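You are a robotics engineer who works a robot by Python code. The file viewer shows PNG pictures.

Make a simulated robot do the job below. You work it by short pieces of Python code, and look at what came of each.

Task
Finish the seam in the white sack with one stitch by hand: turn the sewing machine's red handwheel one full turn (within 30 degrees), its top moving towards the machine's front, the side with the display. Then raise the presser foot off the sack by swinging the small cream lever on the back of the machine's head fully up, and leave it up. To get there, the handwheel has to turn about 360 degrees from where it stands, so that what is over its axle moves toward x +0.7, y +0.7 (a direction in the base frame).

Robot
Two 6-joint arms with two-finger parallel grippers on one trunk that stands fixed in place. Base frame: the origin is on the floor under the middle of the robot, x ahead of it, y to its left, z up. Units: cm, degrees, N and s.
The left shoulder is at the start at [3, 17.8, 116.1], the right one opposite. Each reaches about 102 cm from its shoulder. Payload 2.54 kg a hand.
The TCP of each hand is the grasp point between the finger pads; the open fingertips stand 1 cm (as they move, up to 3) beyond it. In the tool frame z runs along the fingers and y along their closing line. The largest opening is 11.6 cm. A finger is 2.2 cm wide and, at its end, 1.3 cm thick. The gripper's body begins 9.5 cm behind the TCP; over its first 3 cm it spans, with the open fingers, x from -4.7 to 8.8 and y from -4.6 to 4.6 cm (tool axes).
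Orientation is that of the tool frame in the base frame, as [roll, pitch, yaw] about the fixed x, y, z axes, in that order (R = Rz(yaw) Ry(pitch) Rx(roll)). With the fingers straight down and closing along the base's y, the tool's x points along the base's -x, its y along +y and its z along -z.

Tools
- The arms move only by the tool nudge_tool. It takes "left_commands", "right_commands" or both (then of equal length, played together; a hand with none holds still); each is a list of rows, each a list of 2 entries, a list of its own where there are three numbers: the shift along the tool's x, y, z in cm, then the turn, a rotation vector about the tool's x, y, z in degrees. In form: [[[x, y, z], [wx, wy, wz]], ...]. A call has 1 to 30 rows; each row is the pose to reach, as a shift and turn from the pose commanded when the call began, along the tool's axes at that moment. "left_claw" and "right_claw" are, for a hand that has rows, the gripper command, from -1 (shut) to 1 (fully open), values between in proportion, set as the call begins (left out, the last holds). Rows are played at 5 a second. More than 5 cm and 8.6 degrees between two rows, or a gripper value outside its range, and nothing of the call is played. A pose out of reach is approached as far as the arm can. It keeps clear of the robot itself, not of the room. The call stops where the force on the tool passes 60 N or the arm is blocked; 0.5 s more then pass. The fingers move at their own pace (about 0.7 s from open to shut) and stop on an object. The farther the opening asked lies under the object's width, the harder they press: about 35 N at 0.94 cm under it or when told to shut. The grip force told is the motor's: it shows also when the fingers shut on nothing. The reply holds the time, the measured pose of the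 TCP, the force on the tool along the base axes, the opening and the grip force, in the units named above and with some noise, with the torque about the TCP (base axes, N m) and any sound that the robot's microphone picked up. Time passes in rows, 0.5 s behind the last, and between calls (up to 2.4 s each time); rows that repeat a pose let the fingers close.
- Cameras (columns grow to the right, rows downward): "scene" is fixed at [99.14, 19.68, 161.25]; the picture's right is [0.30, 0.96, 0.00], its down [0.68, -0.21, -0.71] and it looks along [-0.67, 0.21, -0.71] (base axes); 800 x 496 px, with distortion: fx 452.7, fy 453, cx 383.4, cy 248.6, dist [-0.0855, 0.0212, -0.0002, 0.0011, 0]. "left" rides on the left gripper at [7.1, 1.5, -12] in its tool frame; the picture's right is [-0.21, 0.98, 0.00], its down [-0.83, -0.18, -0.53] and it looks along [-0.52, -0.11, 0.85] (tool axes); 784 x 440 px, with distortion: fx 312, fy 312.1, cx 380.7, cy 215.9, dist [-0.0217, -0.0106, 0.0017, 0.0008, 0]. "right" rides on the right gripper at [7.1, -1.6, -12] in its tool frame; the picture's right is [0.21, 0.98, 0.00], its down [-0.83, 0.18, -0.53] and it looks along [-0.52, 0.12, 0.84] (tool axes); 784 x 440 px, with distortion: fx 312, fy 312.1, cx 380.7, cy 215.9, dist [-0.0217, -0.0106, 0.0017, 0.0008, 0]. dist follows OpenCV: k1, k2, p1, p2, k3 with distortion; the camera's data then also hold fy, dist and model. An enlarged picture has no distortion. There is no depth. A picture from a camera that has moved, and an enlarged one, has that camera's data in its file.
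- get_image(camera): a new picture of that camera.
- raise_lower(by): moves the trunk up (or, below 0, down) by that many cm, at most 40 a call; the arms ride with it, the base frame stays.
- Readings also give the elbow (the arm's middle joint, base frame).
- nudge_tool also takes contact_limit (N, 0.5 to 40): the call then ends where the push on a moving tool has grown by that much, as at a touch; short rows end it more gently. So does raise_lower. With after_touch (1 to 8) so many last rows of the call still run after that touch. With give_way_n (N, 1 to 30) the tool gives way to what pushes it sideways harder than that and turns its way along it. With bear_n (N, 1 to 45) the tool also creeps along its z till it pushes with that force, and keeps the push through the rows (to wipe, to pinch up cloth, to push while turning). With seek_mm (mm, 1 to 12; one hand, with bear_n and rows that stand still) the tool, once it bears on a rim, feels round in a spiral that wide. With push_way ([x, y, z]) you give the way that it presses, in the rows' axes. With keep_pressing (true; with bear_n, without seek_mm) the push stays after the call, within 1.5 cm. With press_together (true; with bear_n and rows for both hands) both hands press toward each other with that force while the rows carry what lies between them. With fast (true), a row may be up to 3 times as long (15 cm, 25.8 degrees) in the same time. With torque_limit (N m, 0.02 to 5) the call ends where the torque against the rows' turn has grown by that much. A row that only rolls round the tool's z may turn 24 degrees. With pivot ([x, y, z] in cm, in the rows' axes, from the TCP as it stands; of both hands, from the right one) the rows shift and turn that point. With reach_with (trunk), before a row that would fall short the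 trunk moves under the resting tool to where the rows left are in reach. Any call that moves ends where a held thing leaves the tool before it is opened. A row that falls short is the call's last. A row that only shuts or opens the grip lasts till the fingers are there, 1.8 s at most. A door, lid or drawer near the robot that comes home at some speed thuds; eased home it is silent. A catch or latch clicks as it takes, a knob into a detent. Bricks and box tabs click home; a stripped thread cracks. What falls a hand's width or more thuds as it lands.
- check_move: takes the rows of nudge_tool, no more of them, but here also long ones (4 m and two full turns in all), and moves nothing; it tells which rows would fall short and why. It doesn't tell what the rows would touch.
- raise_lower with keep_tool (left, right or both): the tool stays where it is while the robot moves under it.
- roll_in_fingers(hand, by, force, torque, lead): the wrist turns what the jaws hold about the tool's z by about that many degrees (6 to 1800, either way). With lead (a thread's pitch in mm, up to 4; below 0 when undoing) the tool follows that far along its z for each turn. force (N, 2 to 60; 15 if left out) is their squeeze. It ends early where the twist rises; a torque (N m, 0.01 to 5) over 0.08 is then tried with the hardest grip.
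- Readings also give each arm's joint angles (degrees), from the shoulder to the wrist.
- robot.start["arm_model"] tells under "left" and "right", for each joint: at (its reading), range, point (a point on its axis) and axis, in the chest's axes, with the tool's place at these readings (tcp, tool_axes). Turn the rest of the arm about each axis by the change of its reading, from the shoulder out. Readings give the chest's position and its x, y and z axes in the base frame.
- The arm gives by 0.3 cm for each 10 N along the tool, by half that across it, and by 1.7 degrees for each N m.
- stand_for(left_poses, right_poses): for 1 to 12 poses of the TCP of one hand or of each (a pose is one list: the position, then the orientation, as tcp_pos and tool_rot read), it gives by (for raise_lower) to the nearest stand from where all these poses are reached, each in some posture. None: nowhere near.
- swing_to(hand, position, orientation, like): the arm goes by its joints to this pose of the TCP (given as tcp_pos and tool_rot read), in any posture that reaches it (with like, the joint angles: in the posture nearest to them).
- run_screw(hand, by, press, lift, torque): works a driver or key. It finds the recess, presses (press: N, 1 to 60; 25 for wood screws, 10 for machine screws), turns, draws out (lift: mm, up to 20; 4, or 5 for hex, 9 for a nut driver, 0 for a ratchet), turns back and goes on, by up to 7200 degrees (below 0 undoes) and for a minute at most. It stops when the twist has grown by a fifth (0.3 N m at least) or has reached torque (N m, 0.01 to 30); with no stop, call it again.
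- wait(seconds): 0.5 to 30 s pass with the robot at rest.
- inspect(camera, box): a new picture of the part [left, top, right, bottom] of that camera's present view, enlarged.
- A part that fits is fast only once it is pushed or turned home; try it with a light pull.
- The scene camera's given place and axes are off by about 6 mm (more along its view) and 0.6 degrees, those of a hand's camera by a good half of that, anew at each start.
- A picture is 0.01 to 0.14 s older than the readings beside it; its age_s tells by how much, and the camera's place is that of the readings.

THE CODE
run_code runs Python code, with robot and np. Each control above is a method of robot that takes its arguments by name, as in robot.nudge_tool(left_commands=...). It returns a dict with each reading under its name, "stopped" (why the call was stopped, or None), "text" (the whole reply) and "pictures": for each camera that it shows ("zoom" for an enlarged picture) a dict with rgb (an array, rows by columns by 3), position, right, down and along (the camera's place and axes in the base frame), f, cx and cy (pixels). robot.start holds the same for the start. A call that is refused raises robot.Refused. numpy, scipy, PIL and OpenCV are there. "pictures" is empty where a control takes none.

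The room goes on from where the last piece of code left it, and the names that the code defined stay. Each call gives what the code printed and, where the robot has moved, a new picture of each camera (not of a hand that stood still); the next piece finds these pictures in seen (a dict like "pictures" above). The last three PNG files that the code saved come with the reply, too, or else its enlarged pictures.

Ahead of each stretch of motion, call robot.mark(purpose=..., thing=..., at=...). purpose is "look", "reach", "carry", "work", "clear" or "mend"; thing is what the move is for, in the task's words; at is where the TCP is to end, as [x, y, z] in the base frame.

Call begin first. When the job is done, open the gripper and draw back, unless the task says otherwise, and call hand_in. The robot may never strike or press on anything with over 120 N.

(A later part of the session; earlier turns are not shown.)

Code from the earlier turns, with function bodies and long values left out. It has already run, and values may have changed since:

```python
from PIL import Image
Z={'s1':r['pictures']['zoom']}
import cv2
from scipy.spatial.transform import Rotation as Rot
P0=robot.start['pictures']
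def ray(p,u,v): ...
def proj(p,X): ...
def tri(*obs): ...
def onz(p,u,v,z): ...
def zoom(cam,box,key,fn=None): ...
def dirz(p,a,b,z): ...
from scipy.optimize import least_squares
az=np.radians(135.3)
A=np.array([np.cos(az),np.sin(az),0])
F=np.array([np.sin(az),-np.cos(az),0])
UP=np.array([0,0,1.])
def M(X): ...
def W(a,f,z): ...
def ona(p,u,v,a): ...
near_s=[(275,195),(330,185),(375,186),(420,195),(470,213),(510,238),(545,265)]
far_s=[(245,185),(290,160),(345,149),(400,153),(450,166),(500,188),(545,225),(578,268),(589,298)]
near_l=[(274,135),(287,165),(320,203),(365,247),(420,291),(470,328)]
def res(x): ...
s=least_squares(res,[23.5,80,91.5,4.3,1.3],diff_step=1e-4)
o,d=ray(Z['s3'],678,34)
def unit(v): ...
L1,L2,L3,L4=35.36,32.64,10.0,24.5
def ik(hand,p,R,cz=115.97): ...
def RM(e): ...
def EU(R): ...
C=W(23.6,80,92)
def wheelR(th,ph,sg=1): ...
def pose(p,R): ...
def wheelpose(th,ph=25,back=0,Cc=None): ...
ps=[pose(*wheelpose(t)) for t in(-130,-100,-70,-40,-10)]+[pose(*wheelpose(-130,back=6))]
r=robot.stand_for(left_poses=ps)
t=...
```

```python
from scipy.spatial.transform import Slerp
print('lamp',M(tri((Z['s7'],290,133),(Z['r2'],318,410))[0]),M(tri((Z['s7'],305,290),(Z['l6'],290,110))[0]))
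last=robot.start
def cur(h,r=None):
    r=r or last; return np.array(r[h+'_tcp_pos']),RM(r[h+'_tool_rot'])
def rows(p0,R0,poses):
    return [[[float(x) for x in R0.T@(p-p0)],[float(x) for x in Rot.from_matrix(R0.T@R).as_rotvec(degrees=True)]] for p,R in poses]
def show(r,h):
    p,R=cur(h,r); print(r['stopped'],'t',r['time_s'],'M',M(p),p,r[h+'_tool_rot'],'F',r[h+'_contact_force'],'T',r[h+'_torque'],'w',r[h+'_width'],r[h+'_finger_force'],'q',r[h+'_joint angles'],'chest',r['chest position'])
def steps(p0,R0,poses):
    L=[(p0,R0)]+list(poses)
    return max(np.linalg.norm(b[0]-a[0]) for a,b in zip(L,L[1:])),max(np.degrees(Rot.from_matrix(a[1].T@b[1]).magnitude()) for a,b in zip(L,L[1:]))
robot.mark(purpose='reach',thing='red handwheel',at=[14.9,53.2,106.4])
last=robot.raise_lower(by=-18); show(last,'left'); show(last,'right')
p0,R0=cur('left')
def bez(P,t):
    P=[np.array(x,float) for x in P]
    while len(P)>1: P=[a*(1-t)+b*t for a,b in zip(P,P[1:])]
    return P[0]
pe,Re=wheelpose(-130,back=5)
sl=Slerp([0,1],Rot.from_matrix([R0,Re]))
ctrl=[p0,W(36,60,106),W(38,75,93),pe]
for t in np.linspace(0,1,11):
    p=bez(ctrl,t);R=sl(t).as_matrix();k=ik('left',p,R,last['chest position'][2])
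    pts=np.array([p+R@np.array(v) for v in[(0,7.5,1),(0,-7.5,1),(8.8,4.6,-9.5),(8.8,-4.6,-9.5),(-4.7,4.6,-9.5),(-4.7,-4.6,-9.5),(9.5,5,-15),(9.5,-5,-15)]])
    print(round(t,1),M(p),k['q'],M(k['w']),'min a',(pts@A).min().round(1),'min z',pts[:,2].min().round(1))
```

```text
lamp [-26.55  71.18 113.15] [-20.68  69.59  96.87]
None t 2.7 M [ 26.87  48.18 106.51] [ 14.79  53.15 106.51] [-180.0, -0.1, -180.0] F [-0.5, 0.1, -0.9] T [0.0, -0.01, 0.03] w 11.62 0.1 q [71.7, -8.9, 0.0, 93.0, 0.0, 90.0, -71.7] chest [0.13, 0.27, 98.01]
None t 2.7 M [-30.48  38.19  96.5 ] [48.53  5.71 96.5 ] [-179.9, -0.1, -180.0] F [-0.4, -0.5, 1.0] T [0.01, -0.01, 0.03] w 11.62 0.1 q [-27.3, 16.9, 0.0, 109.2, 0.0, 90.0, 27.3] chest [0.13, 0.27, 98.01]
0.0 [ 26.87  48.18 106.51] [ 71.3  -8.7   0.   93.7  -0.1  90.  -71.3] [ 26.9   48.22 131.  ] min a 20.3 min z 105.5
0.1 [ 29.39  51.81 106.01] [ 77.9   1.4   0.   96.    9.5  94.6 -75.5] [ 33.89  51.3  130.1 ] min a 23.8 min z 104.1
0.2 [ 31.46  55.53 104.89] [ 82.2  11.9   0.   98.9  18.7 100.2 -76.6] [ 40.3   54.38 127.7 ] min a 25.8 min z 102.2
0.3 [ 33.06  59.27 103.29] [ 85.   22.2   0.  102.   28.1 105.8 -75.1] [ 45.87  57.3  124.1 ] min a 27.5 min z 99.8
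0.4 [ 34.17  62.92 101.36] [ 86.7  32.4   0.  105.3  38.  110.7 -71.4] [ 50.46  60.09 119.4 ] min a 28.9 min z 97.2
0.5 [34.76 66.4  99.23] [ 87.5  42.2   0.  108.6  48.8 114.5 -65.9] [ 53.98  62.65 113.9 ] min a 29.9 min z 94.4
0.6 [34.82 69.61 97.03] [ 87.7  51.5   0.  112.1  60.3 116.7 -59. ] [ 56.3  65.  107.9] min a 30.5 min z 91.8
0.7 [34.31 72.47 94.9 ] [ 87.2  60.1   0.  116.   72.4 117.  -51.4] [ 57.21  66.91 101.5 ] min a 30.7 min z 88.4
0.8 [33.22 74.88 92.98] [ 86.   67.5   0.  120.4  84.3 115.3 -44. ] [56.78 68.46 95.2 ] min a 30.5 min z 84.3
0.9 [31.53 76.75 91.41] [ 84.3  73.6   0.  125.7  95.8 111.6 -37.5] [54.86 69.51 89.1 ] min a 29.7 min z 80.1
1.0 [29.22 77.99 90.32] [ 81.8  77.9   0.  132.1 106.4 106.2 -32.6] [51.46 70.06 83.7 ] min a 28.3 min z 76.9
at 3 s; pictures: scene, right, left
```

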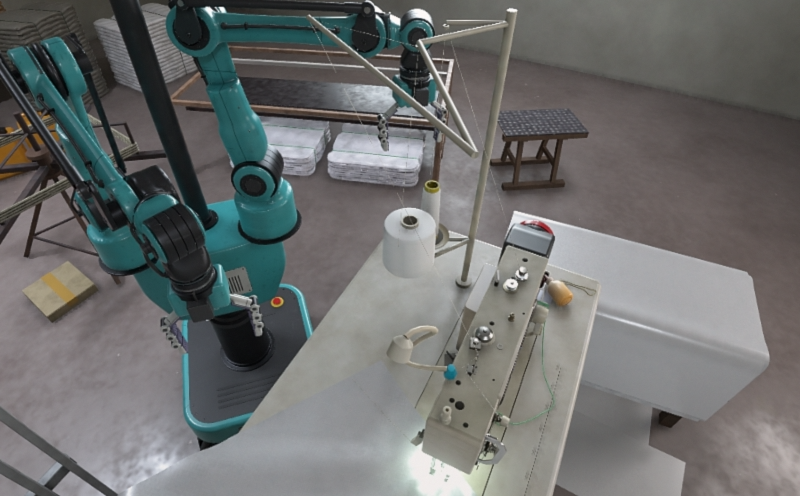

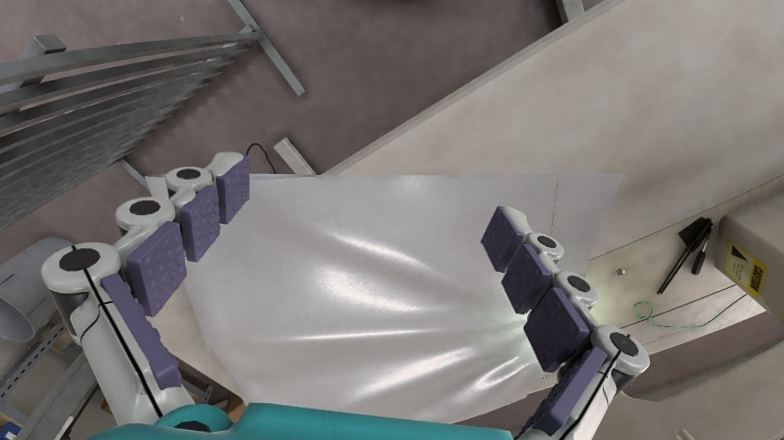

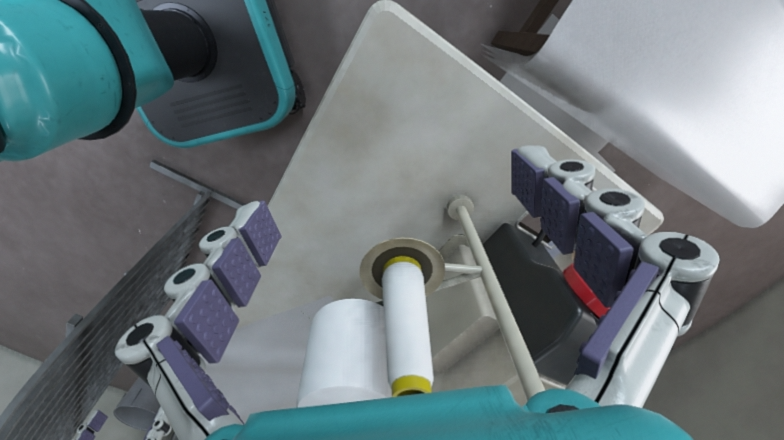

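```python
P1=dict(seen)
print('white',tri((P0['left'],705,193),(P1['left'],762,226)),'table',tri((P0['left'],601,174),(P1['left'],663,219)), 'post',tri((P0['left'],442,164),(P1['left'],461,208)))
def fk(hand,q,cz):
    s=1 if hand=='left' else -1
    q1,q2,_,q4,q5,q6,q7=np.radians(q); q1*=s;q5*=-s;q7*=s
    sh=np.array([2.9,17.9 if hand=='left' else -17.7,cz+0.15])
    e=np.array([np.cos(q1),np.sin(q1),0]); n=np.array([-np.sin(q1),np.cos(q1),0])
    w=sh+(L1*np.sin(q2)+L2*np.sin(q4)+L3)*e+(L1*np.cos(q2)+L2*np.cos(q4))*UP
    R=np.stack([-e,n,-UP],1)
    R=(Rot.from_rotvec(e*q5)*Rot.from_rotvec(n*(q6-np.pi/2))*Rot.from_rotvec(UP*q7)).as_matrix()@R
    return w+L4*R[:,2],R
cz=last['chest position'][2]
qa=ik('left',p0,R0,cz)['q'];qb=ik('left',pe,Re,cz)['q']
print(fk('left',qb,cz)[0],pe,np.abs(fk('left',qb,cz)[1]-Re).max())
ctrl=[p0,W(34,60,106),W(36,75,93),pe]
def path1(t):
    q=qa+(qb-qa)*t; q[0]+=6*np.sin(np.pi*t); q[5]+=6*np.sin(np.pi*t)
    return bez(ctrl,t),fk('left',q,cz)[1]
for t in np.linspace(0,1,11):
    p,R=path1(t);k=ik('left',p,R,cz)
    pts=np.array([p+R@np.array(v) for v in[(0,7.5,1),(0,-7.5,1),(8.8,4.6,-9.5),(8.8,-4.6,-9.5),(-4.7,4.6,-9.5),(-4.7,-4.6,-9.5),(9.5,5,-15),(9.5,-5,-15)]])
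    cam=dict(position=p+R@[7.1,1.5,-12],right=R@[-.21,.98,0],down=R@[-.83,-.18,-.53],along=R@[-.52,-.11,.85],f=312,cx=380.7,cy=215.9)
    print(round(t,1),M(p),k['q'],M(k['w']),'min a',(pts@A).min().round(1),'min z',pts[:,2].min().round(1),proj(cam,C).round())
sm=lambda s:s*s*(3-2*s)
poses=[path1(0.75*sm(s)) for s in np.linspace(0,1,19)[1:]]
print(steps(p0,R0,poses)); print(robot.check_move(left_commands=rows(p0,R0,poses+[path1(.85),path1(1)]+[wheelpose(t) for t in range(-130,-9,20)]))['text'])
```

```text
white (array([ 68.32, 139.18,  57.71]), [0.31, 0.31]) table (array([44.78, 94.95, 75.57]), [0.09, 0.09]) post (array([35.15, 61.66, 76.02]), [0.11, 0.11])
[34.07610998 76.00465789 90.33209014] [34.09078496 75.98979646 90.31574655] 0.0007033093839777793
0.0 [ 26.87  48.18 106.51] [ 71.3  -8.7   0.   93.7  -0.1  90.  -71.3] [ 26.83  48.15 131.  ] min a 20.3 min z 105.5 [[593. 292.]]
0.1 [ 28.85  51.81 106.01] [ 77.7   0.6   0.   96.1  10.3  94.1 -70.9] [ 33.53  50.95 130.  ] min a 22.9 min z 104.1 [[546. 281.]]
0.2 [ 30.5   55.53 104.89] [ 82.2   9.9   0.   99.6  20.5  98.6 -68.5] [ 39.46  53.38 127.6 ] min a 24.2 min z 102.0 [[511. 262.]]
0.3 [ 31.8   59.27 103.29] [ 85.2  19.    0.  103.8  30.8 102.8 -64.8] [ 44.68  55.53 123.8 ] min a 25.5 min z 99.5 [[484. 240.]]
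0.4 [ 32.73  62.92 101.36] [ 87.1  27.9   0.  108.6  41.4 106.1 -60.4] [ 48.84  57.6  119.  ] min a 26.7 min z 96.8 [[463. 217.]]
0.5 [33.26 66.4  99.23] [ 88.   36.8   0.  113.5  52.2 108.5 -55.4] [ 52.01  59.67 113.5 ] min a 27.7 min z 94.1 [[446. 194.]]
0.6 [33.38 69.61 97.03] [ 88.2  45.6   0.  118.2  63.1 109.8 -50.4] [ 54.05  61.73 107.5 ] min a 28.5 min z 91.5 [[430. 175.]]
0.7 [33.05 72.47 94.9 ] [ 87.5  54.4   0.  122.5  74.1 110.1 -45.4] [ 55.1   63.79 101.2 ] min a 29.0 min z 88.5 [[414. 160.]]
0.8 [32.26 74.88 92.98] [ 86.3  62.9   0.  126.2  85.  109.5 -40.6] [55.02 65.98 95.  ] min a 29.2 min z 84.4 [[399. 152.]]
0.9 [30.99 76.75 91.41] [ 84.3  70.9   0.  129.3  95.8 108.2 -36.3] [53.74 68.09 89.1 ] min a 29.0 min z 80.2 [[388. 151.]]
1.0 [29.22 77.99 90.32] [ 81.8  77.9   0.  132.1 106.4 106.2 -32.6] [51.46 70.06 83.7 ] min a 28.3 min z 76.9 [[381. 160.]]
(np.float64(2.640151059105496), np.float64(7.094843380892171))
every row is in reach
at 3 s; pictures: scene
```

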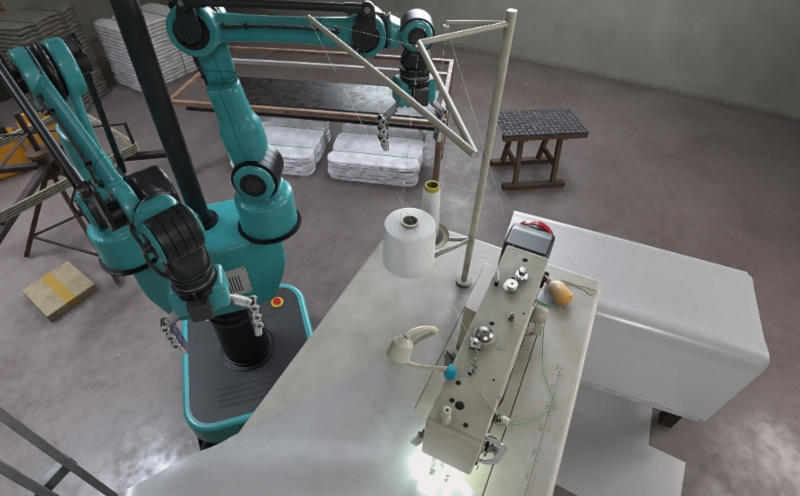

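```python
T1=0.68
poses=[path1(T1*sm(s)) for s in np.linspace(0,1,17)[1:]]
print(steps(p0,R0,poses))
robot.mark(purpose='reach',thing='red handwheel',at=[float(x) for x in poses[-1][0]])
last=robot.nudge_tool(left_commands=rows(p0,R0,poses)); show(last,'left')
cmd={'left':poses[-1]}
print(poses[-1][0],EU(poses[-1][1]))
```

```text
(np.float64(2.7011721746015906), np.float64(7.321904281383836))
None t 7.0 M [33.15 71.92 95.53] [27.03 74.44 95.53] [-111.9, 37.6, -127.0] F [-1.1, -0.8, 0.4] T [-0.03, 0.02, 0.0] w 11.62 0.0 q [88.0, 51.5, 0.0, 121.3, 71.7, 110.2, -46.4] chest [0.12, 0.32, 98.01]
[27.03064203 74.44520317 95.3143285 ] [-111.69818341   37.88042734 -127.05887279]
at 7 s; pictures: scene, left
```

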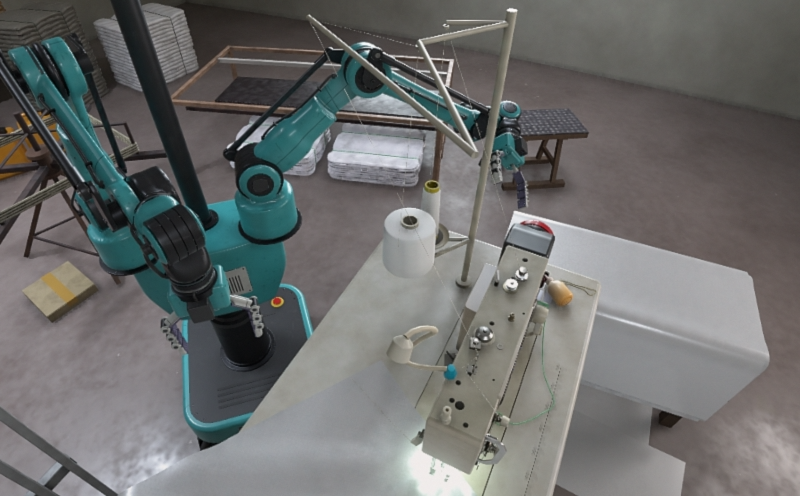

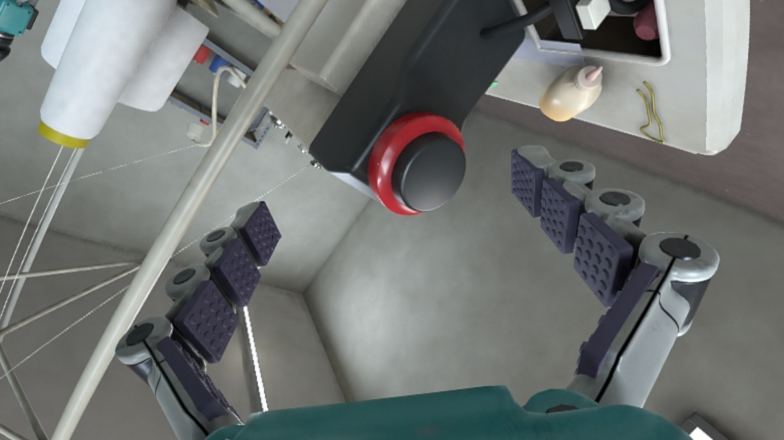

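```python
P2=dict(seen); zoom('left',[350,100,490,230],'w1'); zoom('scene',[470,120,590,260],'s8')
```

```text
at 7 s; pictures: w1.png, s8.png
```

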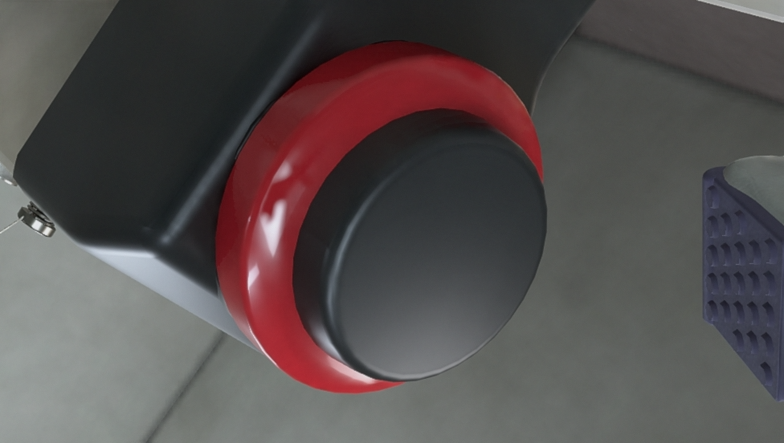

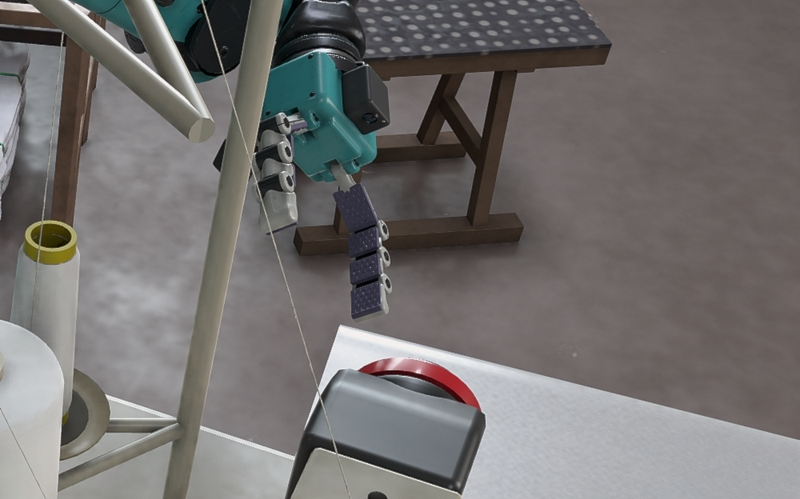

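```python
def circ(a,f,z,R,n=720):
    t=np.linspace(0,2*np.pi,n); return W(a,f,z)+R*(np.outer(np.sin(t),F)+np.outer(np.cos(t),UP))
def cres(p,pts,a,f,z,R):
    c=proj(p,circ(a,f,z,R,361)).astype(np.float32); d=np.dot(W(a,f,z)-p['position'],p['along'])
    return [cv2.pointPolygonTest(c,(float(u),float(v)),True)*d/p['f'] for u,v in pts]
w1_near=[(217,240),(221,200),(235,160),(260,120),(295,84),(335,57),(375,43),(400,41)]
w1_far=[(275,365),(305,386),(345,393),(385,389),(480,66),(510,88),(530,117),(541,155)]
w1_cb=[(294,270),(302,222),(325,180),(360,142),(400,117),(440,108),(297,305),(315,342)]
w1_ct=[(547,215),(540,260),(518,308),(485,347),(450,370),(410,381)]
def res(x):
    a,f,z,R,w,a2,r2,a3=x
    return np.r_[cres(Z['w1'],w1_near,a,f,z,R),cres(Z['w1'],w1_far,a+w,f,z,R),cres(Z['w1'],w1_cb,a2,f,z,r2),cres(Z['w1'],w1_ct,a3,f,z,r2),
       0.2*np.array(cres(Z['s5'],near_s,a,f,z,R)),0.2*np.array(cres(Z['s5'],far_s,a+w,f,z,R)),0.3*np.array(cres(Z['l4'],near_l,a,f,z,R))]
s=least_squares(res,[22.9,80,92,4.24,1.2,24.8,3.1,26],diff_step=1e-4);print(s.x.round(2),np.round(s.fun,2))
im=Z['w1']['rgb'].copy();a,f,z,R,w,a2,r2,a3=s.x
for c in[(a,f,z,R),(a+w,f,z,R),(a2,f,z,r2),(a3,f,z,r2)]: cv2.polylines(im,[proj(Z['w1'],circ(*c)).round().astype(np.int32)],True,(0,255,0),1)
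Image.fromarray(im).save('fit.png')
zoom('scene',[405,440,475,496],'n0'); zoom('scene',[460,405,530,475],'t0')
```

```text
[22.82 80.32 92.42  4.29  1.38 24.75  3.26 25.7 ] [ 0.03 -0.01 -0.02  0.    0.02  0.01 -0.01 -0.01 -0.06 -0.08 -0.03 -0.04
  0.01  0.01 -0.01 -0.02  0.02 -0.02  0.    0.01 -0.   -0.01  0.01 -0.02
  0.04  0.01 -0.03 -0.04 -0.01  0.05  0.    0.04  0.05  0.07  0.08  0.09
  0.08 -0.03  0.    0.04  0.07  0.09  0.1   0.12  0.12  0.11  0.07  0.03
  0.02  0.01  0.02 -0.  ]
at 7 s; pictures: fit.png, n0.png, t0.png
```

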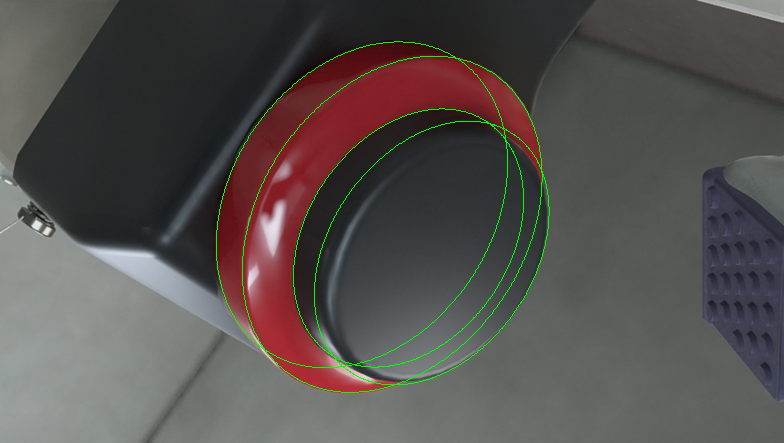

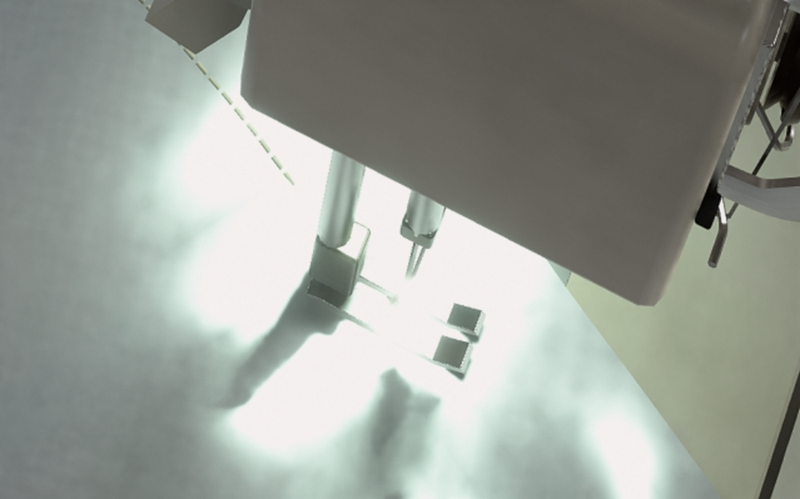

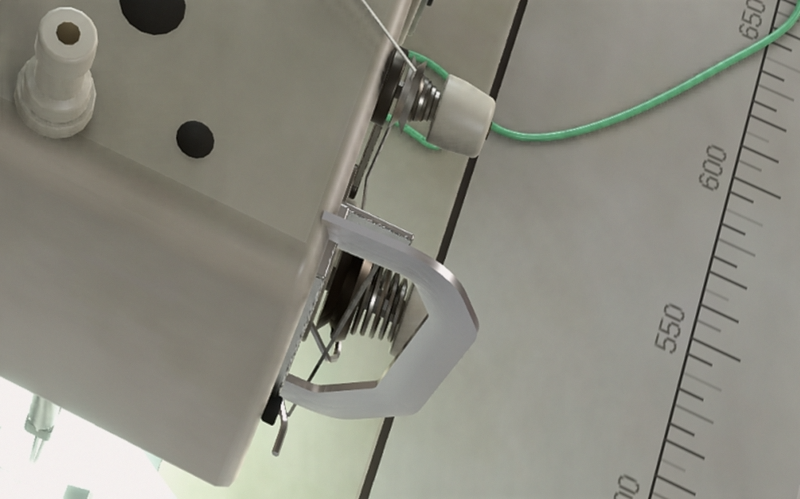

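```python
C=W(23.5,80.3,92.4)
def toolpt(p,r,h,u,v,y):
    tp,tR=cur(h,r);o,d=ray(p,u,v);o=tR.T@(o-tp);d=tR.T@d;return (o+d*(y-o[1])/d[1]).round(2)
for u,v,y in[(512,150,5.81),(511,193,5.81),(263,201,-5.81),(281,236,-5.81)]: print(toolpt(P2['left'],last,'left',u,v,y))
def go(h,poses,**kw):
    global last
    p0,R0=cmd[h]
    last=robot.nudge_tool(**{h+'_commands':rows(p0,R0,poses)},**kw); show(last,h)
    cmd[h]=poses[-1] if not last['stopped'] else cur(h)
    p,R=cur(h); print('off',M(p-poses[-1][0]),Rot.from_matrix(R@poses[-1][1].T).as_rotvec(degrees=True).round(1))
    if 'sound' in last['text'] or last['stopped']: print(last['text'])
    return last
pa,Ra=cmd['left']; pe,Re=wheelpose(-130,back=3.5)
sl=Slerp([0,1],Rot.from_matrix([Ra,Re]))
poses=[(bez([pa,W(32,76.5,92),pe],sm(s)),sl(sm(s)).as_matrix()) for s in np.linspace(0,1,11)[1:]]
print(steps(pa,Ra,poses),[ik('left',p,R,98)['q'][5] for p,R in poses])
robot.mark(purpose='reach',thing='red handwheel',at=[float(x) for x in pe])
go('left',poses)
zoom('left',[280,70,490,270],'w2')
```

```text
[1.54 5.81 0.44]
[-0.6   5.81  0.57]
[ 1.05 -5.81  1.41]
[-1.2  -5.81  1.52]
(np.float64(1.45571705626013), np.float64(4.86599369585656)) [np.float64(110.2), np.float64(110.3), np.float64(110.3), np.float64(110.0), np.float64(109.4), np.float64(108.4), np.float64(107.2), np.float64(106.1), np.float64(105.2), np.float64(104.9)]
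None t 9.4 M [27.65 78.66 91.31] [35.67 75.36 91.31] [-70.4, 35.5, -103.4] F [0.9, 0.0, 0.2] T [-0.01, 0.04, -0.01] w 11.62 0.0 q [80.7, 75.2, 0.0, 132.4, 106.3, 105.2, -33.0] chest [0.16, 0.34, 98.01]
off [-0.11 -0.12  0.19] [-0.1 -0.  -0.1]
at 9 s; pictures: scene, left, w2.png
```

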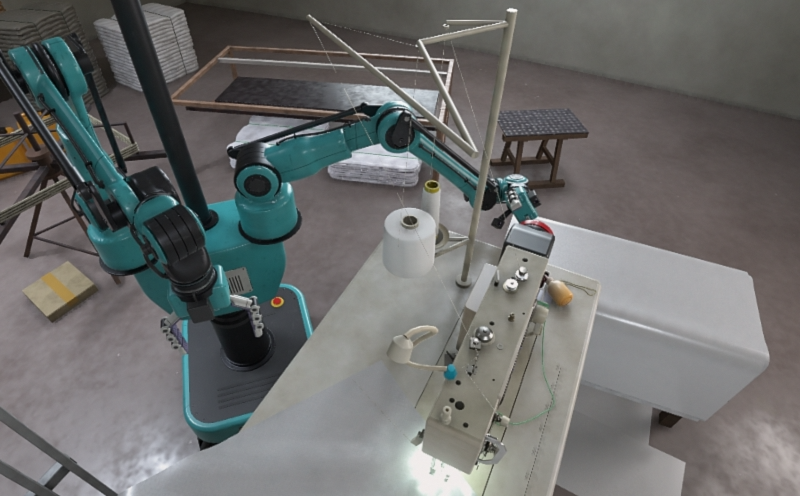

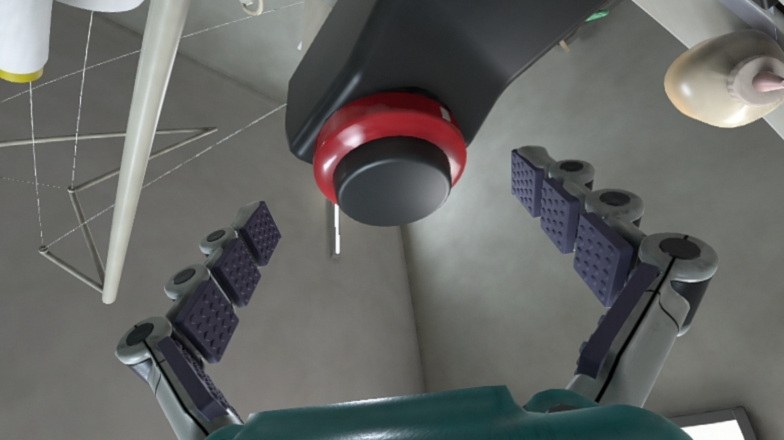

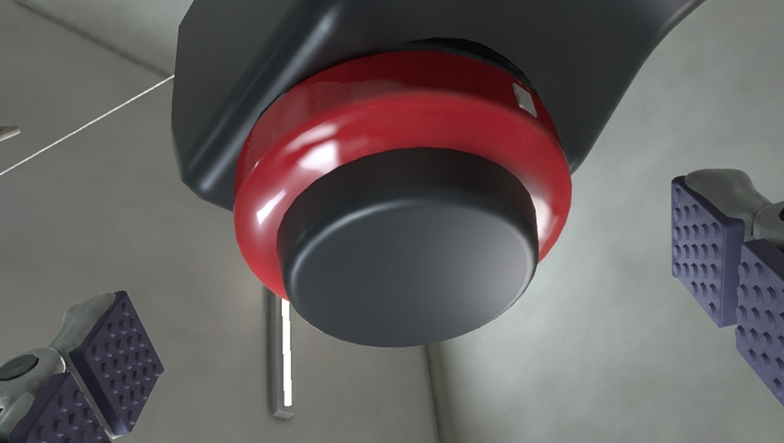

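```python
P3=dict(seen)
CAMR=np.array([[-.21,.98,0],[-.83,-.18,-.53],[-.52,-.11,.85]])
def fixL(p):
    q=dict(p); Rt=np.stack([p['right'],p['down'],p['along']],1)@CAMR
    q['position']=np.array(p['position'])+Rt@np.array([-0.14,-0.2,-0.09]); return q
w2_near=[(238,160),(256,122),(285,94),(330,69),(380,54),(430,51),(480,61),(520,82),(548,112)]
w2_far=[(234,215),(240,250),(258,278),(571,185),(567,215),(553,245)]
w2_cb=[(278,230),(295,198),(330,172),(375,153),(425,146),(470,153),(510,174),(534,205)]
w2_ct=[(292,305),(320,330),(360,344),(400,347),(450,338),(495,317),(525,287)]
def res(x):
    a,f,z,R,w,a2,r2,a3,r3=x;o=[]
    for k,(n,fa,cb,ct) in(('w1',(w1_near,w1_far,w1_cb,w1_ct)),('w2',(w2_near,w2_far,w2_cb,w2_ct))):
        p=fixL(Z[k]);o+=cres(p,n,a,f,z,R)+cres(p,fa,a+w,f,z,R)+cres(p,cb,a2,f,z,r2)+cres(p,ct,a3,f,z,r3)
    return np.array(o)
s=least_squares(res,[22.9,80,92,4.24,1.2,24.8,3.1,26,3.1],diff_step=1e-4);print(s.x.round(2),np.round(s.fun,2))
a,f,z,R,w,a2,r2,a3,r3=s.x
im=Z['w2']['rgb'].copy()
for c in[(a,f,z,R),(a+w,f,z,R),(a2,f,z,r2),(a3,f,z,r3)]: cv2.polylines(im,[proj(fixL(Z['w2']),circ(*c)).round().astype(np.int32)],True,(0,255,0),1)
Image.fromarray(im).save('fit.png')
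WF=s.x.copy()
def markang(p,u,v):
    o,d=ray(fixL(p),u,v);o2=np.array([o@F-WF[1],o[2]-WF[2]]);d2=np.array([d@F,d[2]])
    t=min(np.roots([d2@d2,2*o2@d2,o2@o2-WF[3]**2]).real);q=o2+t*d2
    return round(float(np.degrees(np.arctan2(q[0],q[1]))),1),round(float((o+t*d)@A),2)
print('mark',markang(Z['w2'],525,100))
print('cover corner',M(tri((fixL(Z['w1']),160,248),(fixL(Z['w2']),197,190))[0]))
```

```text
[22.29 80.89 92.67  4.46  1.32 24.26  3.41 25.45  3.08] [-0.01 -0.07 -0.09 -0.08 -0.06 -0.07 -0.07 -0.05 -0.01 -0.01  0.04  0.02
  0.01  0.02  0.01  0.01 -0.01 -0.08 -0.06 -0.06 -0.06 -0.05  0.    0.02
  0.01  0.05  0.04  0.02  0.02  0.01  0.06  0.05  0.08  0.1   0.07  0.04
  0.02  0.01 -0.03  0.05  0.03 -0.02 -0.02 -0.02 -0.05  0.07  0.06  0.09
  0.04  0.01  0.02  0.03 -0.03 -0.03 -0.01 -0.02 -0.03 -0.02 -0.02 -0.03]
mark (179.0, 22.98)
cover corner [21.53 76.62 96.34]
at 9 s; pictures: fit.png
```

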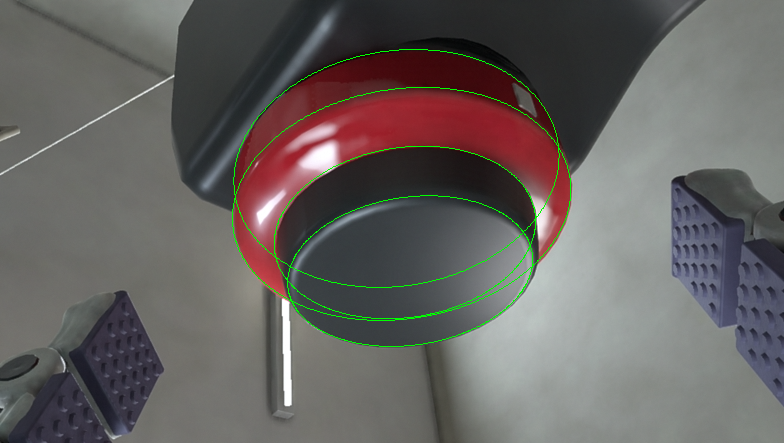

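```python
CAMRr=np.array([[.21,.98,0],[-.83,.18,-.53],[-.52,.12,.84]])
def camfix(p,kind,e):
    q=dict(p);Rc=np.stack([p['right'],p['down'],p['along']],1)
    q['position']=np.array(p['position'])+Rc@e[:3]
    R2=Rc@Rot.from_rotvec(np.radians(e[3:])).as_matrix()
    q['right'],q['down'],q['along']=R2.T;return q
def kind(p):
    return 's' if np.linalg.norm(np.array(p['position'])-[99.14,19.68,161.25])<1 else ('l' if p['position'][1]>40 else 'r')
pts=[[(Z['s1'],268,418),(Z['l2'],625,180),(Z['r1'],679,184)],
[(Z['s1'],319,360),(Z['l2'],688,152),(Z['r1'],759,177)],
[(Z['s2'],431,50),(Z['l6'],675,146),(Z['r2'],513,98)],
[(Z['s2'],449,35),(Z['l6'],737,48),(Z['r2'],556,48)],
[(Z['s2'],367,248),(Z['l6'],481,294)],[(Z['s2'],347,234),(Z['l6'],455,280)],[(Z['s2'],383,300),(Z['l6'],488,340)],
[(Z['s1'],271,397),(Z['l2'],647,127)],
[(Z['s2'],532,10),(Z['l2'],617,229),(Z['r2'],665,64)],
[(Z['s2'],502,13),(Z['l2'],574,260),(Z['r2'],639,81)],
[(Z['s6'],270,66),(Z['l1'],58,301)],
]
rs2=dict(left_tcp_pos=[27.03,74.44,95.53],left_tool_rot=[-111.9,37.6,-127.0])
tp2,tR2=cur('left',rs2); tp3,tR3=cur('left'); tpr,tRr=cur('right',robot.start)
def ang(p,X,u,v):
    o,d=ray(p,u,v);return np.degrees(np.cross(d,unit(X-o)))
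def res(x):
    E={'s':x[0:6],'l':x[6:12],'r':x[12:18]};cf=lambda p:camfix(p,None,E[kind(p)])
    a,f,z,R,w,a2,r2,tz,hw=x[18:]
    o=list(x[0:6]/[.5,.5,.9,.5,.5,.5])+list(x[6:18]/.3)+[(tz-1)/.15,(hw-1.1)/.05]
    for ob in pts:
        ob=[(cf(p),u,v) for p,u,v in ob]
        Am=np.zeros((3,3));b=np.zeros(3)
        for p,u,v in ob:
            oo,d=ray(p,u,v);Mm=np.eye(3)-np.outer(d,d);Am+=Mm;b+=Mm@oo
        X=np.linalg.solve(Am,b)
        for p,u,v in ob:o+=list(ang(p,X,u,v)/.1)
    for sx,sy,u,v in[(1,1,672,180),(-1,1,672,275),(1,-1,126,292),(-1,-1,164,370)]:
        o+=list(ang(cf(Z['w2']),tp3+tR3@[sx*hw,sy*5.81,tz],u,v)/.3)
    for sx,sy,u,v in[(1,1,500,206),(-1,1,481,241),(1,-1,249,155),(-1,-1,249,198)]:
        o+=list(ang(cf(P0['right']),tpr+tRr@[sx*hw,sy*5.81,tz],u,v)/.3)
    for sx,sy,u,v in[(1,1,353,318),(-1,1,382,312)]:
        o+=list(ang(cf(Z['s8']),tp2+tR2@[sx*hw,sy*5.81,tz],u,v)/.12)
    for k,(n,fa,cb) in(('w1',(w1_near,w1_far,w1_cb)),('w2',(w2_near,w2_far,w2_cb))):
        p=cf(Z[k]);o+=list(np.array(cres(p,n,a,f,z,R)+cres(p,fa,a+w,f,z,R)+cres(p,cb,a2,f,z,r2))/.1)
    o+=list(np.array(cres(cf(Z['s5']),near_s,a,f,z,R)+cres(cf(Z['s5']),far_s,a+w,f,z,R)+cres(cf(Z['l4']),near_l,a,f,z,R))/.25)
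    return np.array(o)
def jac(fn,x,h=1e-2):
    return np.stack([(fn(x+h*e)-fn(x-h*e))/(2*h) for e in np.eye(len(x))],1)
x0=np.r_[np.zeros(18),22.8,80.3,92.4,4.3,1.3,24.7,3.3,1,1.1]
s=least_squares(res,x0,jac=lambda x:jac(res,x),max_nfev=15)
print(s.x.round(2),s.cost,np.abs(s.fun).max());print(np.sqrt(np.diag(np.linalg.inv(s.jac.T@s.jac))).round(2))
EE={'s':s.x[0:6],'l':s.x[6:12],'r':s.x[12:18]};cf=lambda p:camfix(p,None,EE[kind(p)])
WF=s.x[18:].copy();fixL=cf
print('mark',markang(Z['w2'],525,100))
print('cover corner',M(tri((cf(Z['w1']),160,248),(cf(Z['w2']),197,190),(cf(Z['l4']),318,255))[0]))
```

```text
[-1.200e-01  1.000e-02 -5.100e-01  2.100e-01  3.500e-01  1.700e-01
 -4.900e-01 -3.000e-02 -1.000e-02 -3.900e-01  8.000e-02  2.700e-01
  2.300e-01 -2.200e-01 -2.000e-02 -8.000e-02 -9.000e-02  1.400e-01
  2.226e+01  8.063e+01  9.279e+01  4.480e+00  1.230e+00  2.414e+01
  3.400e+00  9.500e-01  1.090e+00] 12.144703807270663 1.6281940056406925
[0.36 0.39 0.58 0.23 0.24 0.3  0.07 0.09 0.13 0.16 0.15 0.18 0.07 0.1
 0.13 0.26 0.17 0.17 0.09 0.07 0.06 0.04 0.12 0.12 0.06 0.11 0.03]
mark (179.3, 22.92)
cover corner [21.65 76.23 96.3 ]
at 9 s; pictures: none, as the robot has not moved
```

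```python
C=W(23.0,80.6,92.7); OFF=W(-0.1,-0.1,0.18)
def wheelpose(th,ph=25,back=0):
    R=wheelR(th,ph,-1); return C-OFF-(1.8+back)*R[:,2],R
pa,Ra=cmd['left']; pe,Re=wheelpose(-130)
poses=[(pa+(pe-pa)*sm(s),Re) for s in np.linspace(0,1,7)[1:]]
robot.mark(purpose='reach',thing='red handwheel',at=[float(x) for x in pe])
go('left',poses,contact_limit=8)
if not last['stopped']:
    go('left',[(pe,Re)],left_claw=0.28)
zoom('left',[230,90,570,340],'w3');zoom('scene',[490,185,580,255],'s9')
```

```text
None t 11.6 M [24.82 80.1  92.09] [38.7  74.4  92.09] [-70.5, 35.5, -103.3] F [-0.6, 0.7, -0.3] T [0.0, -0.01, 0.01] w 11.62 0.1 q [78.0, 73.5, 0.0, 133.1, 106.2, 102.5, -33.8] chest [0.16, 0.34, 98.01]
off [ 0.09 -0.01  0.06] [-0.1  0.1  0.1]
None t 12.5 M [25.   79.91 92.16] [38.44 74.39 92.16] [-70.1, 35.4, -103.3] F [-3.8, 0.9, 4.2] T [-0.09, -0.22, -0.16] w 8.82 34.9 q [78.0, 73.6, 0.0, 133.0, 106.4, 102.6, -33.6] chest [0.09, 0.31, 98.02]
off [ 0.27 -0.2   0.13] [-0.3 -0.2 -0.1]
at 13 s; pictures: scene, left, w3.png, s9.png
```

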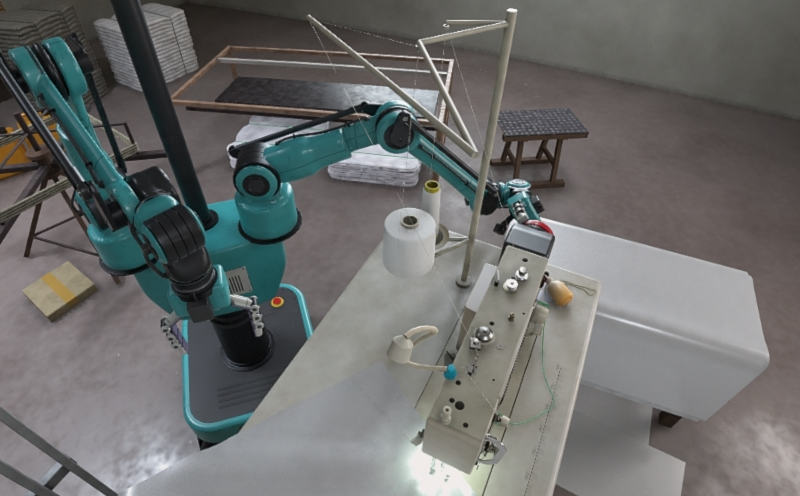

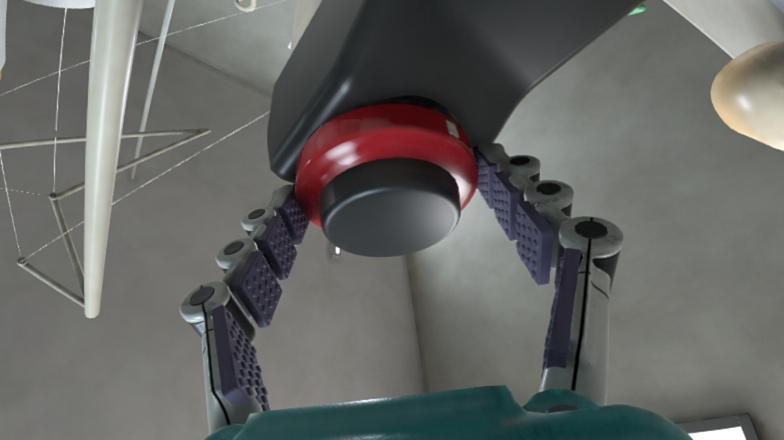

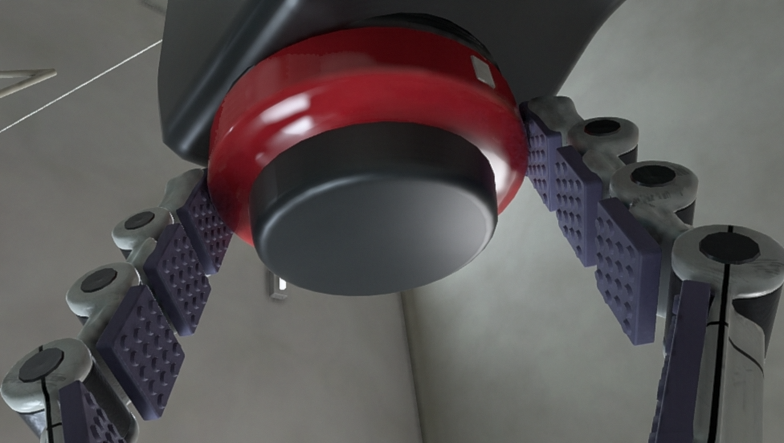

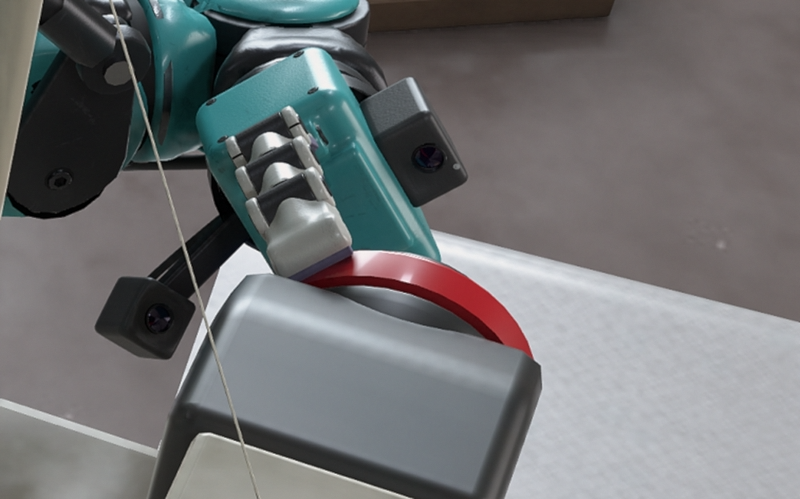

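```python
print('mark',markang(Z['w3'],483,71))
C=W(23.05,80.52,92.75); OFF=W(0.0,-0.03,0.1)
def prof(n,ramp=0.25):
    t=(np.arange(n)+.5)/n; v=np.minimum(1,np.minimum(t,1-t)/ramp); v=sm(v)*0.9+0.1; return np.cumsum(v)/v.sum()
poses=[wheelpose(-130+120*s) for s in prof(22)]
print(steps(*cmd['left'],poses))
robot.mark(purpose='work',thing='red handwheel',at=[float(x) for x in poses[-1][0]])
go('left',poses,torque_limit=2.0)
zoom('left',[230,90,570,340],'w4');zoom('scene',[490,185,580,255],'s10');zoom('scene',[405,440,475,496],'n1')
```

```text
mark (-171.5, 23.29)
(np.float64(0.21553003997239487), np.float64(7.0379836080021345))
None t 17.3 M [24.96 80.35 93.5 ] [38.77 74.67 93.5 ] [-157.1, -63.0, -65.5] F [-4.6, 3.4, -1.8] T [0.19, 0.12, -0.06] w 8.82 35.2 q [75.3, 64.6, 0.0, 106.1, 63.0, 112.9, 67.3] chest [0.08, 0.28, 97.96]
off [ 0.28 -0.07  0.1 ] [ 0.2 -0.  -0.1]
at 17 s; pictures: scene, left, w4.png, s10.png, n1.png
```

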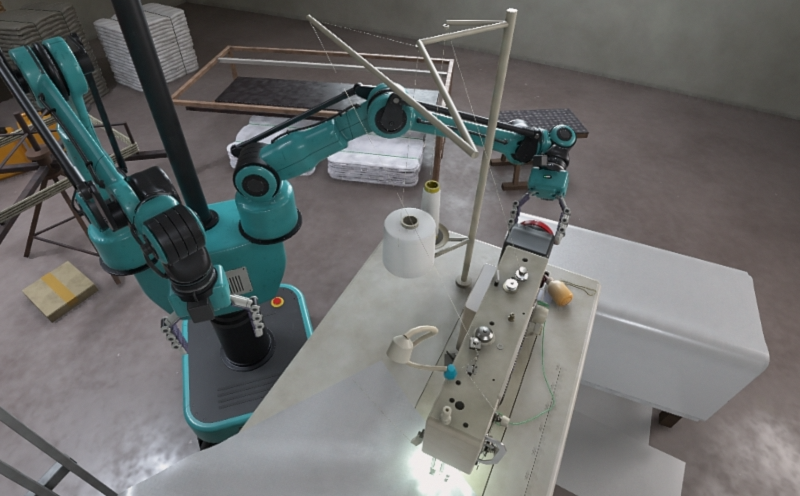

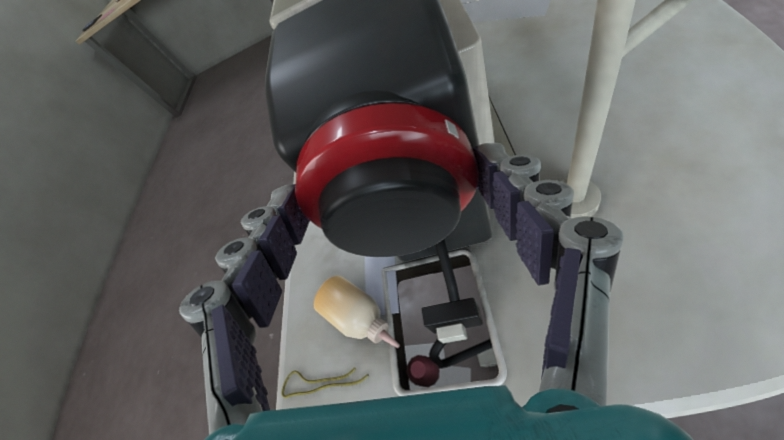

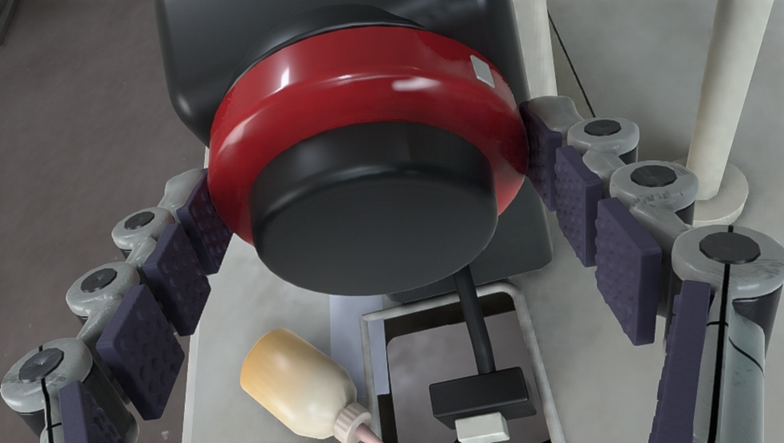

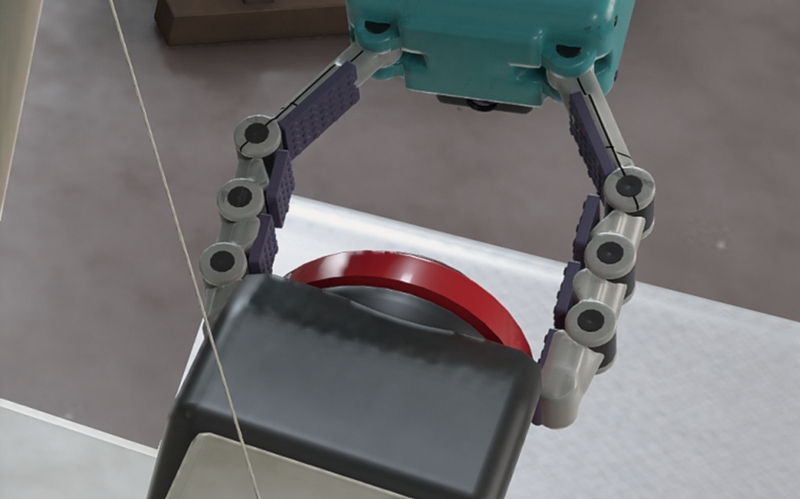

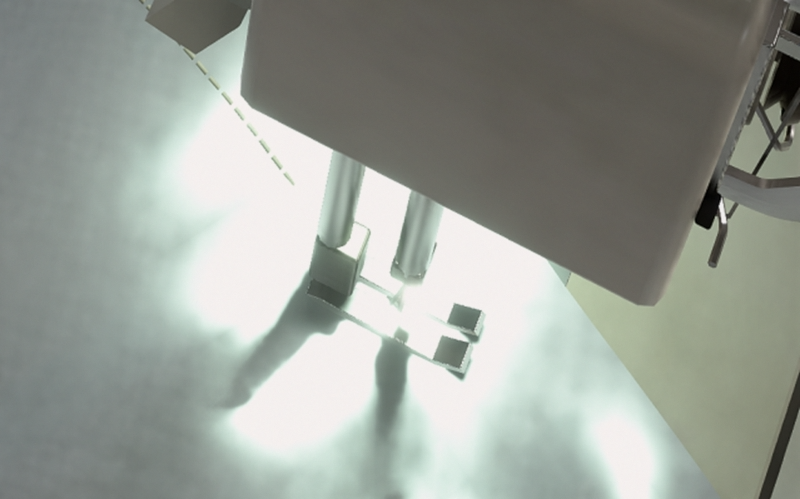

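```python
print('mark',markang(Z['w4'],483,71))
back=[cmd['left']]+[wheelpose(-10-120*s) for s in prof(19)]
print(steps(*cmd['left'],back))
robot.mark(purpose='reach',thing='red handwheel',at=[float(x) for x in back[-1][0]])
go('left',back,left_claw=1.0)
zoom('left',[230,90,570,340],'w5')
if not last['stopped']:
    go('left',[cmd['left']],left_claw=0.28)
    zoom('left',[230,90,570,340],'w6')
zoom('scene',[405,440,475,496],'n2')
```

```text
mark (-56.7, 23.25)
(np.float64(0.10807893972709778), np.float64(8.147209629204376))
None t 22.9 M [24.71 79.86 92.26] [38.61 74.14 92.26] [-70.6, 35.4, -103.5] F [0.2, -0.4, 0.1] T [0.0, -0.02, 0.0] w 11.57 0.1 q [78.0, 72.9, 0.0, 133.3, 106.1, 102.5, -33.6] chest [0.22, 0.29, 97.88]
off [ 0.02 -0.11  0.1 ] [-0.2  0.2 -0.1]
None t 24.1 M [24.73 79.91 92.21] [38.63 74.19 92.21] [-70.8, 35.7, -103.4] F [0.6, 0.8, -0.3] T [-0.14, -0.12, -0.18] w 8.88 35.0 q [78.0, 72.9, 0.0, 133.2, 106.0, 102.5, -33.9] chest [0.23, 0.31, 97.88]
off [ 0.05 -0.06  0.05] [0.1 0.2 0.2]
at 24 s; pictures: scene, left, w5.png, w6.png, n2.png
```

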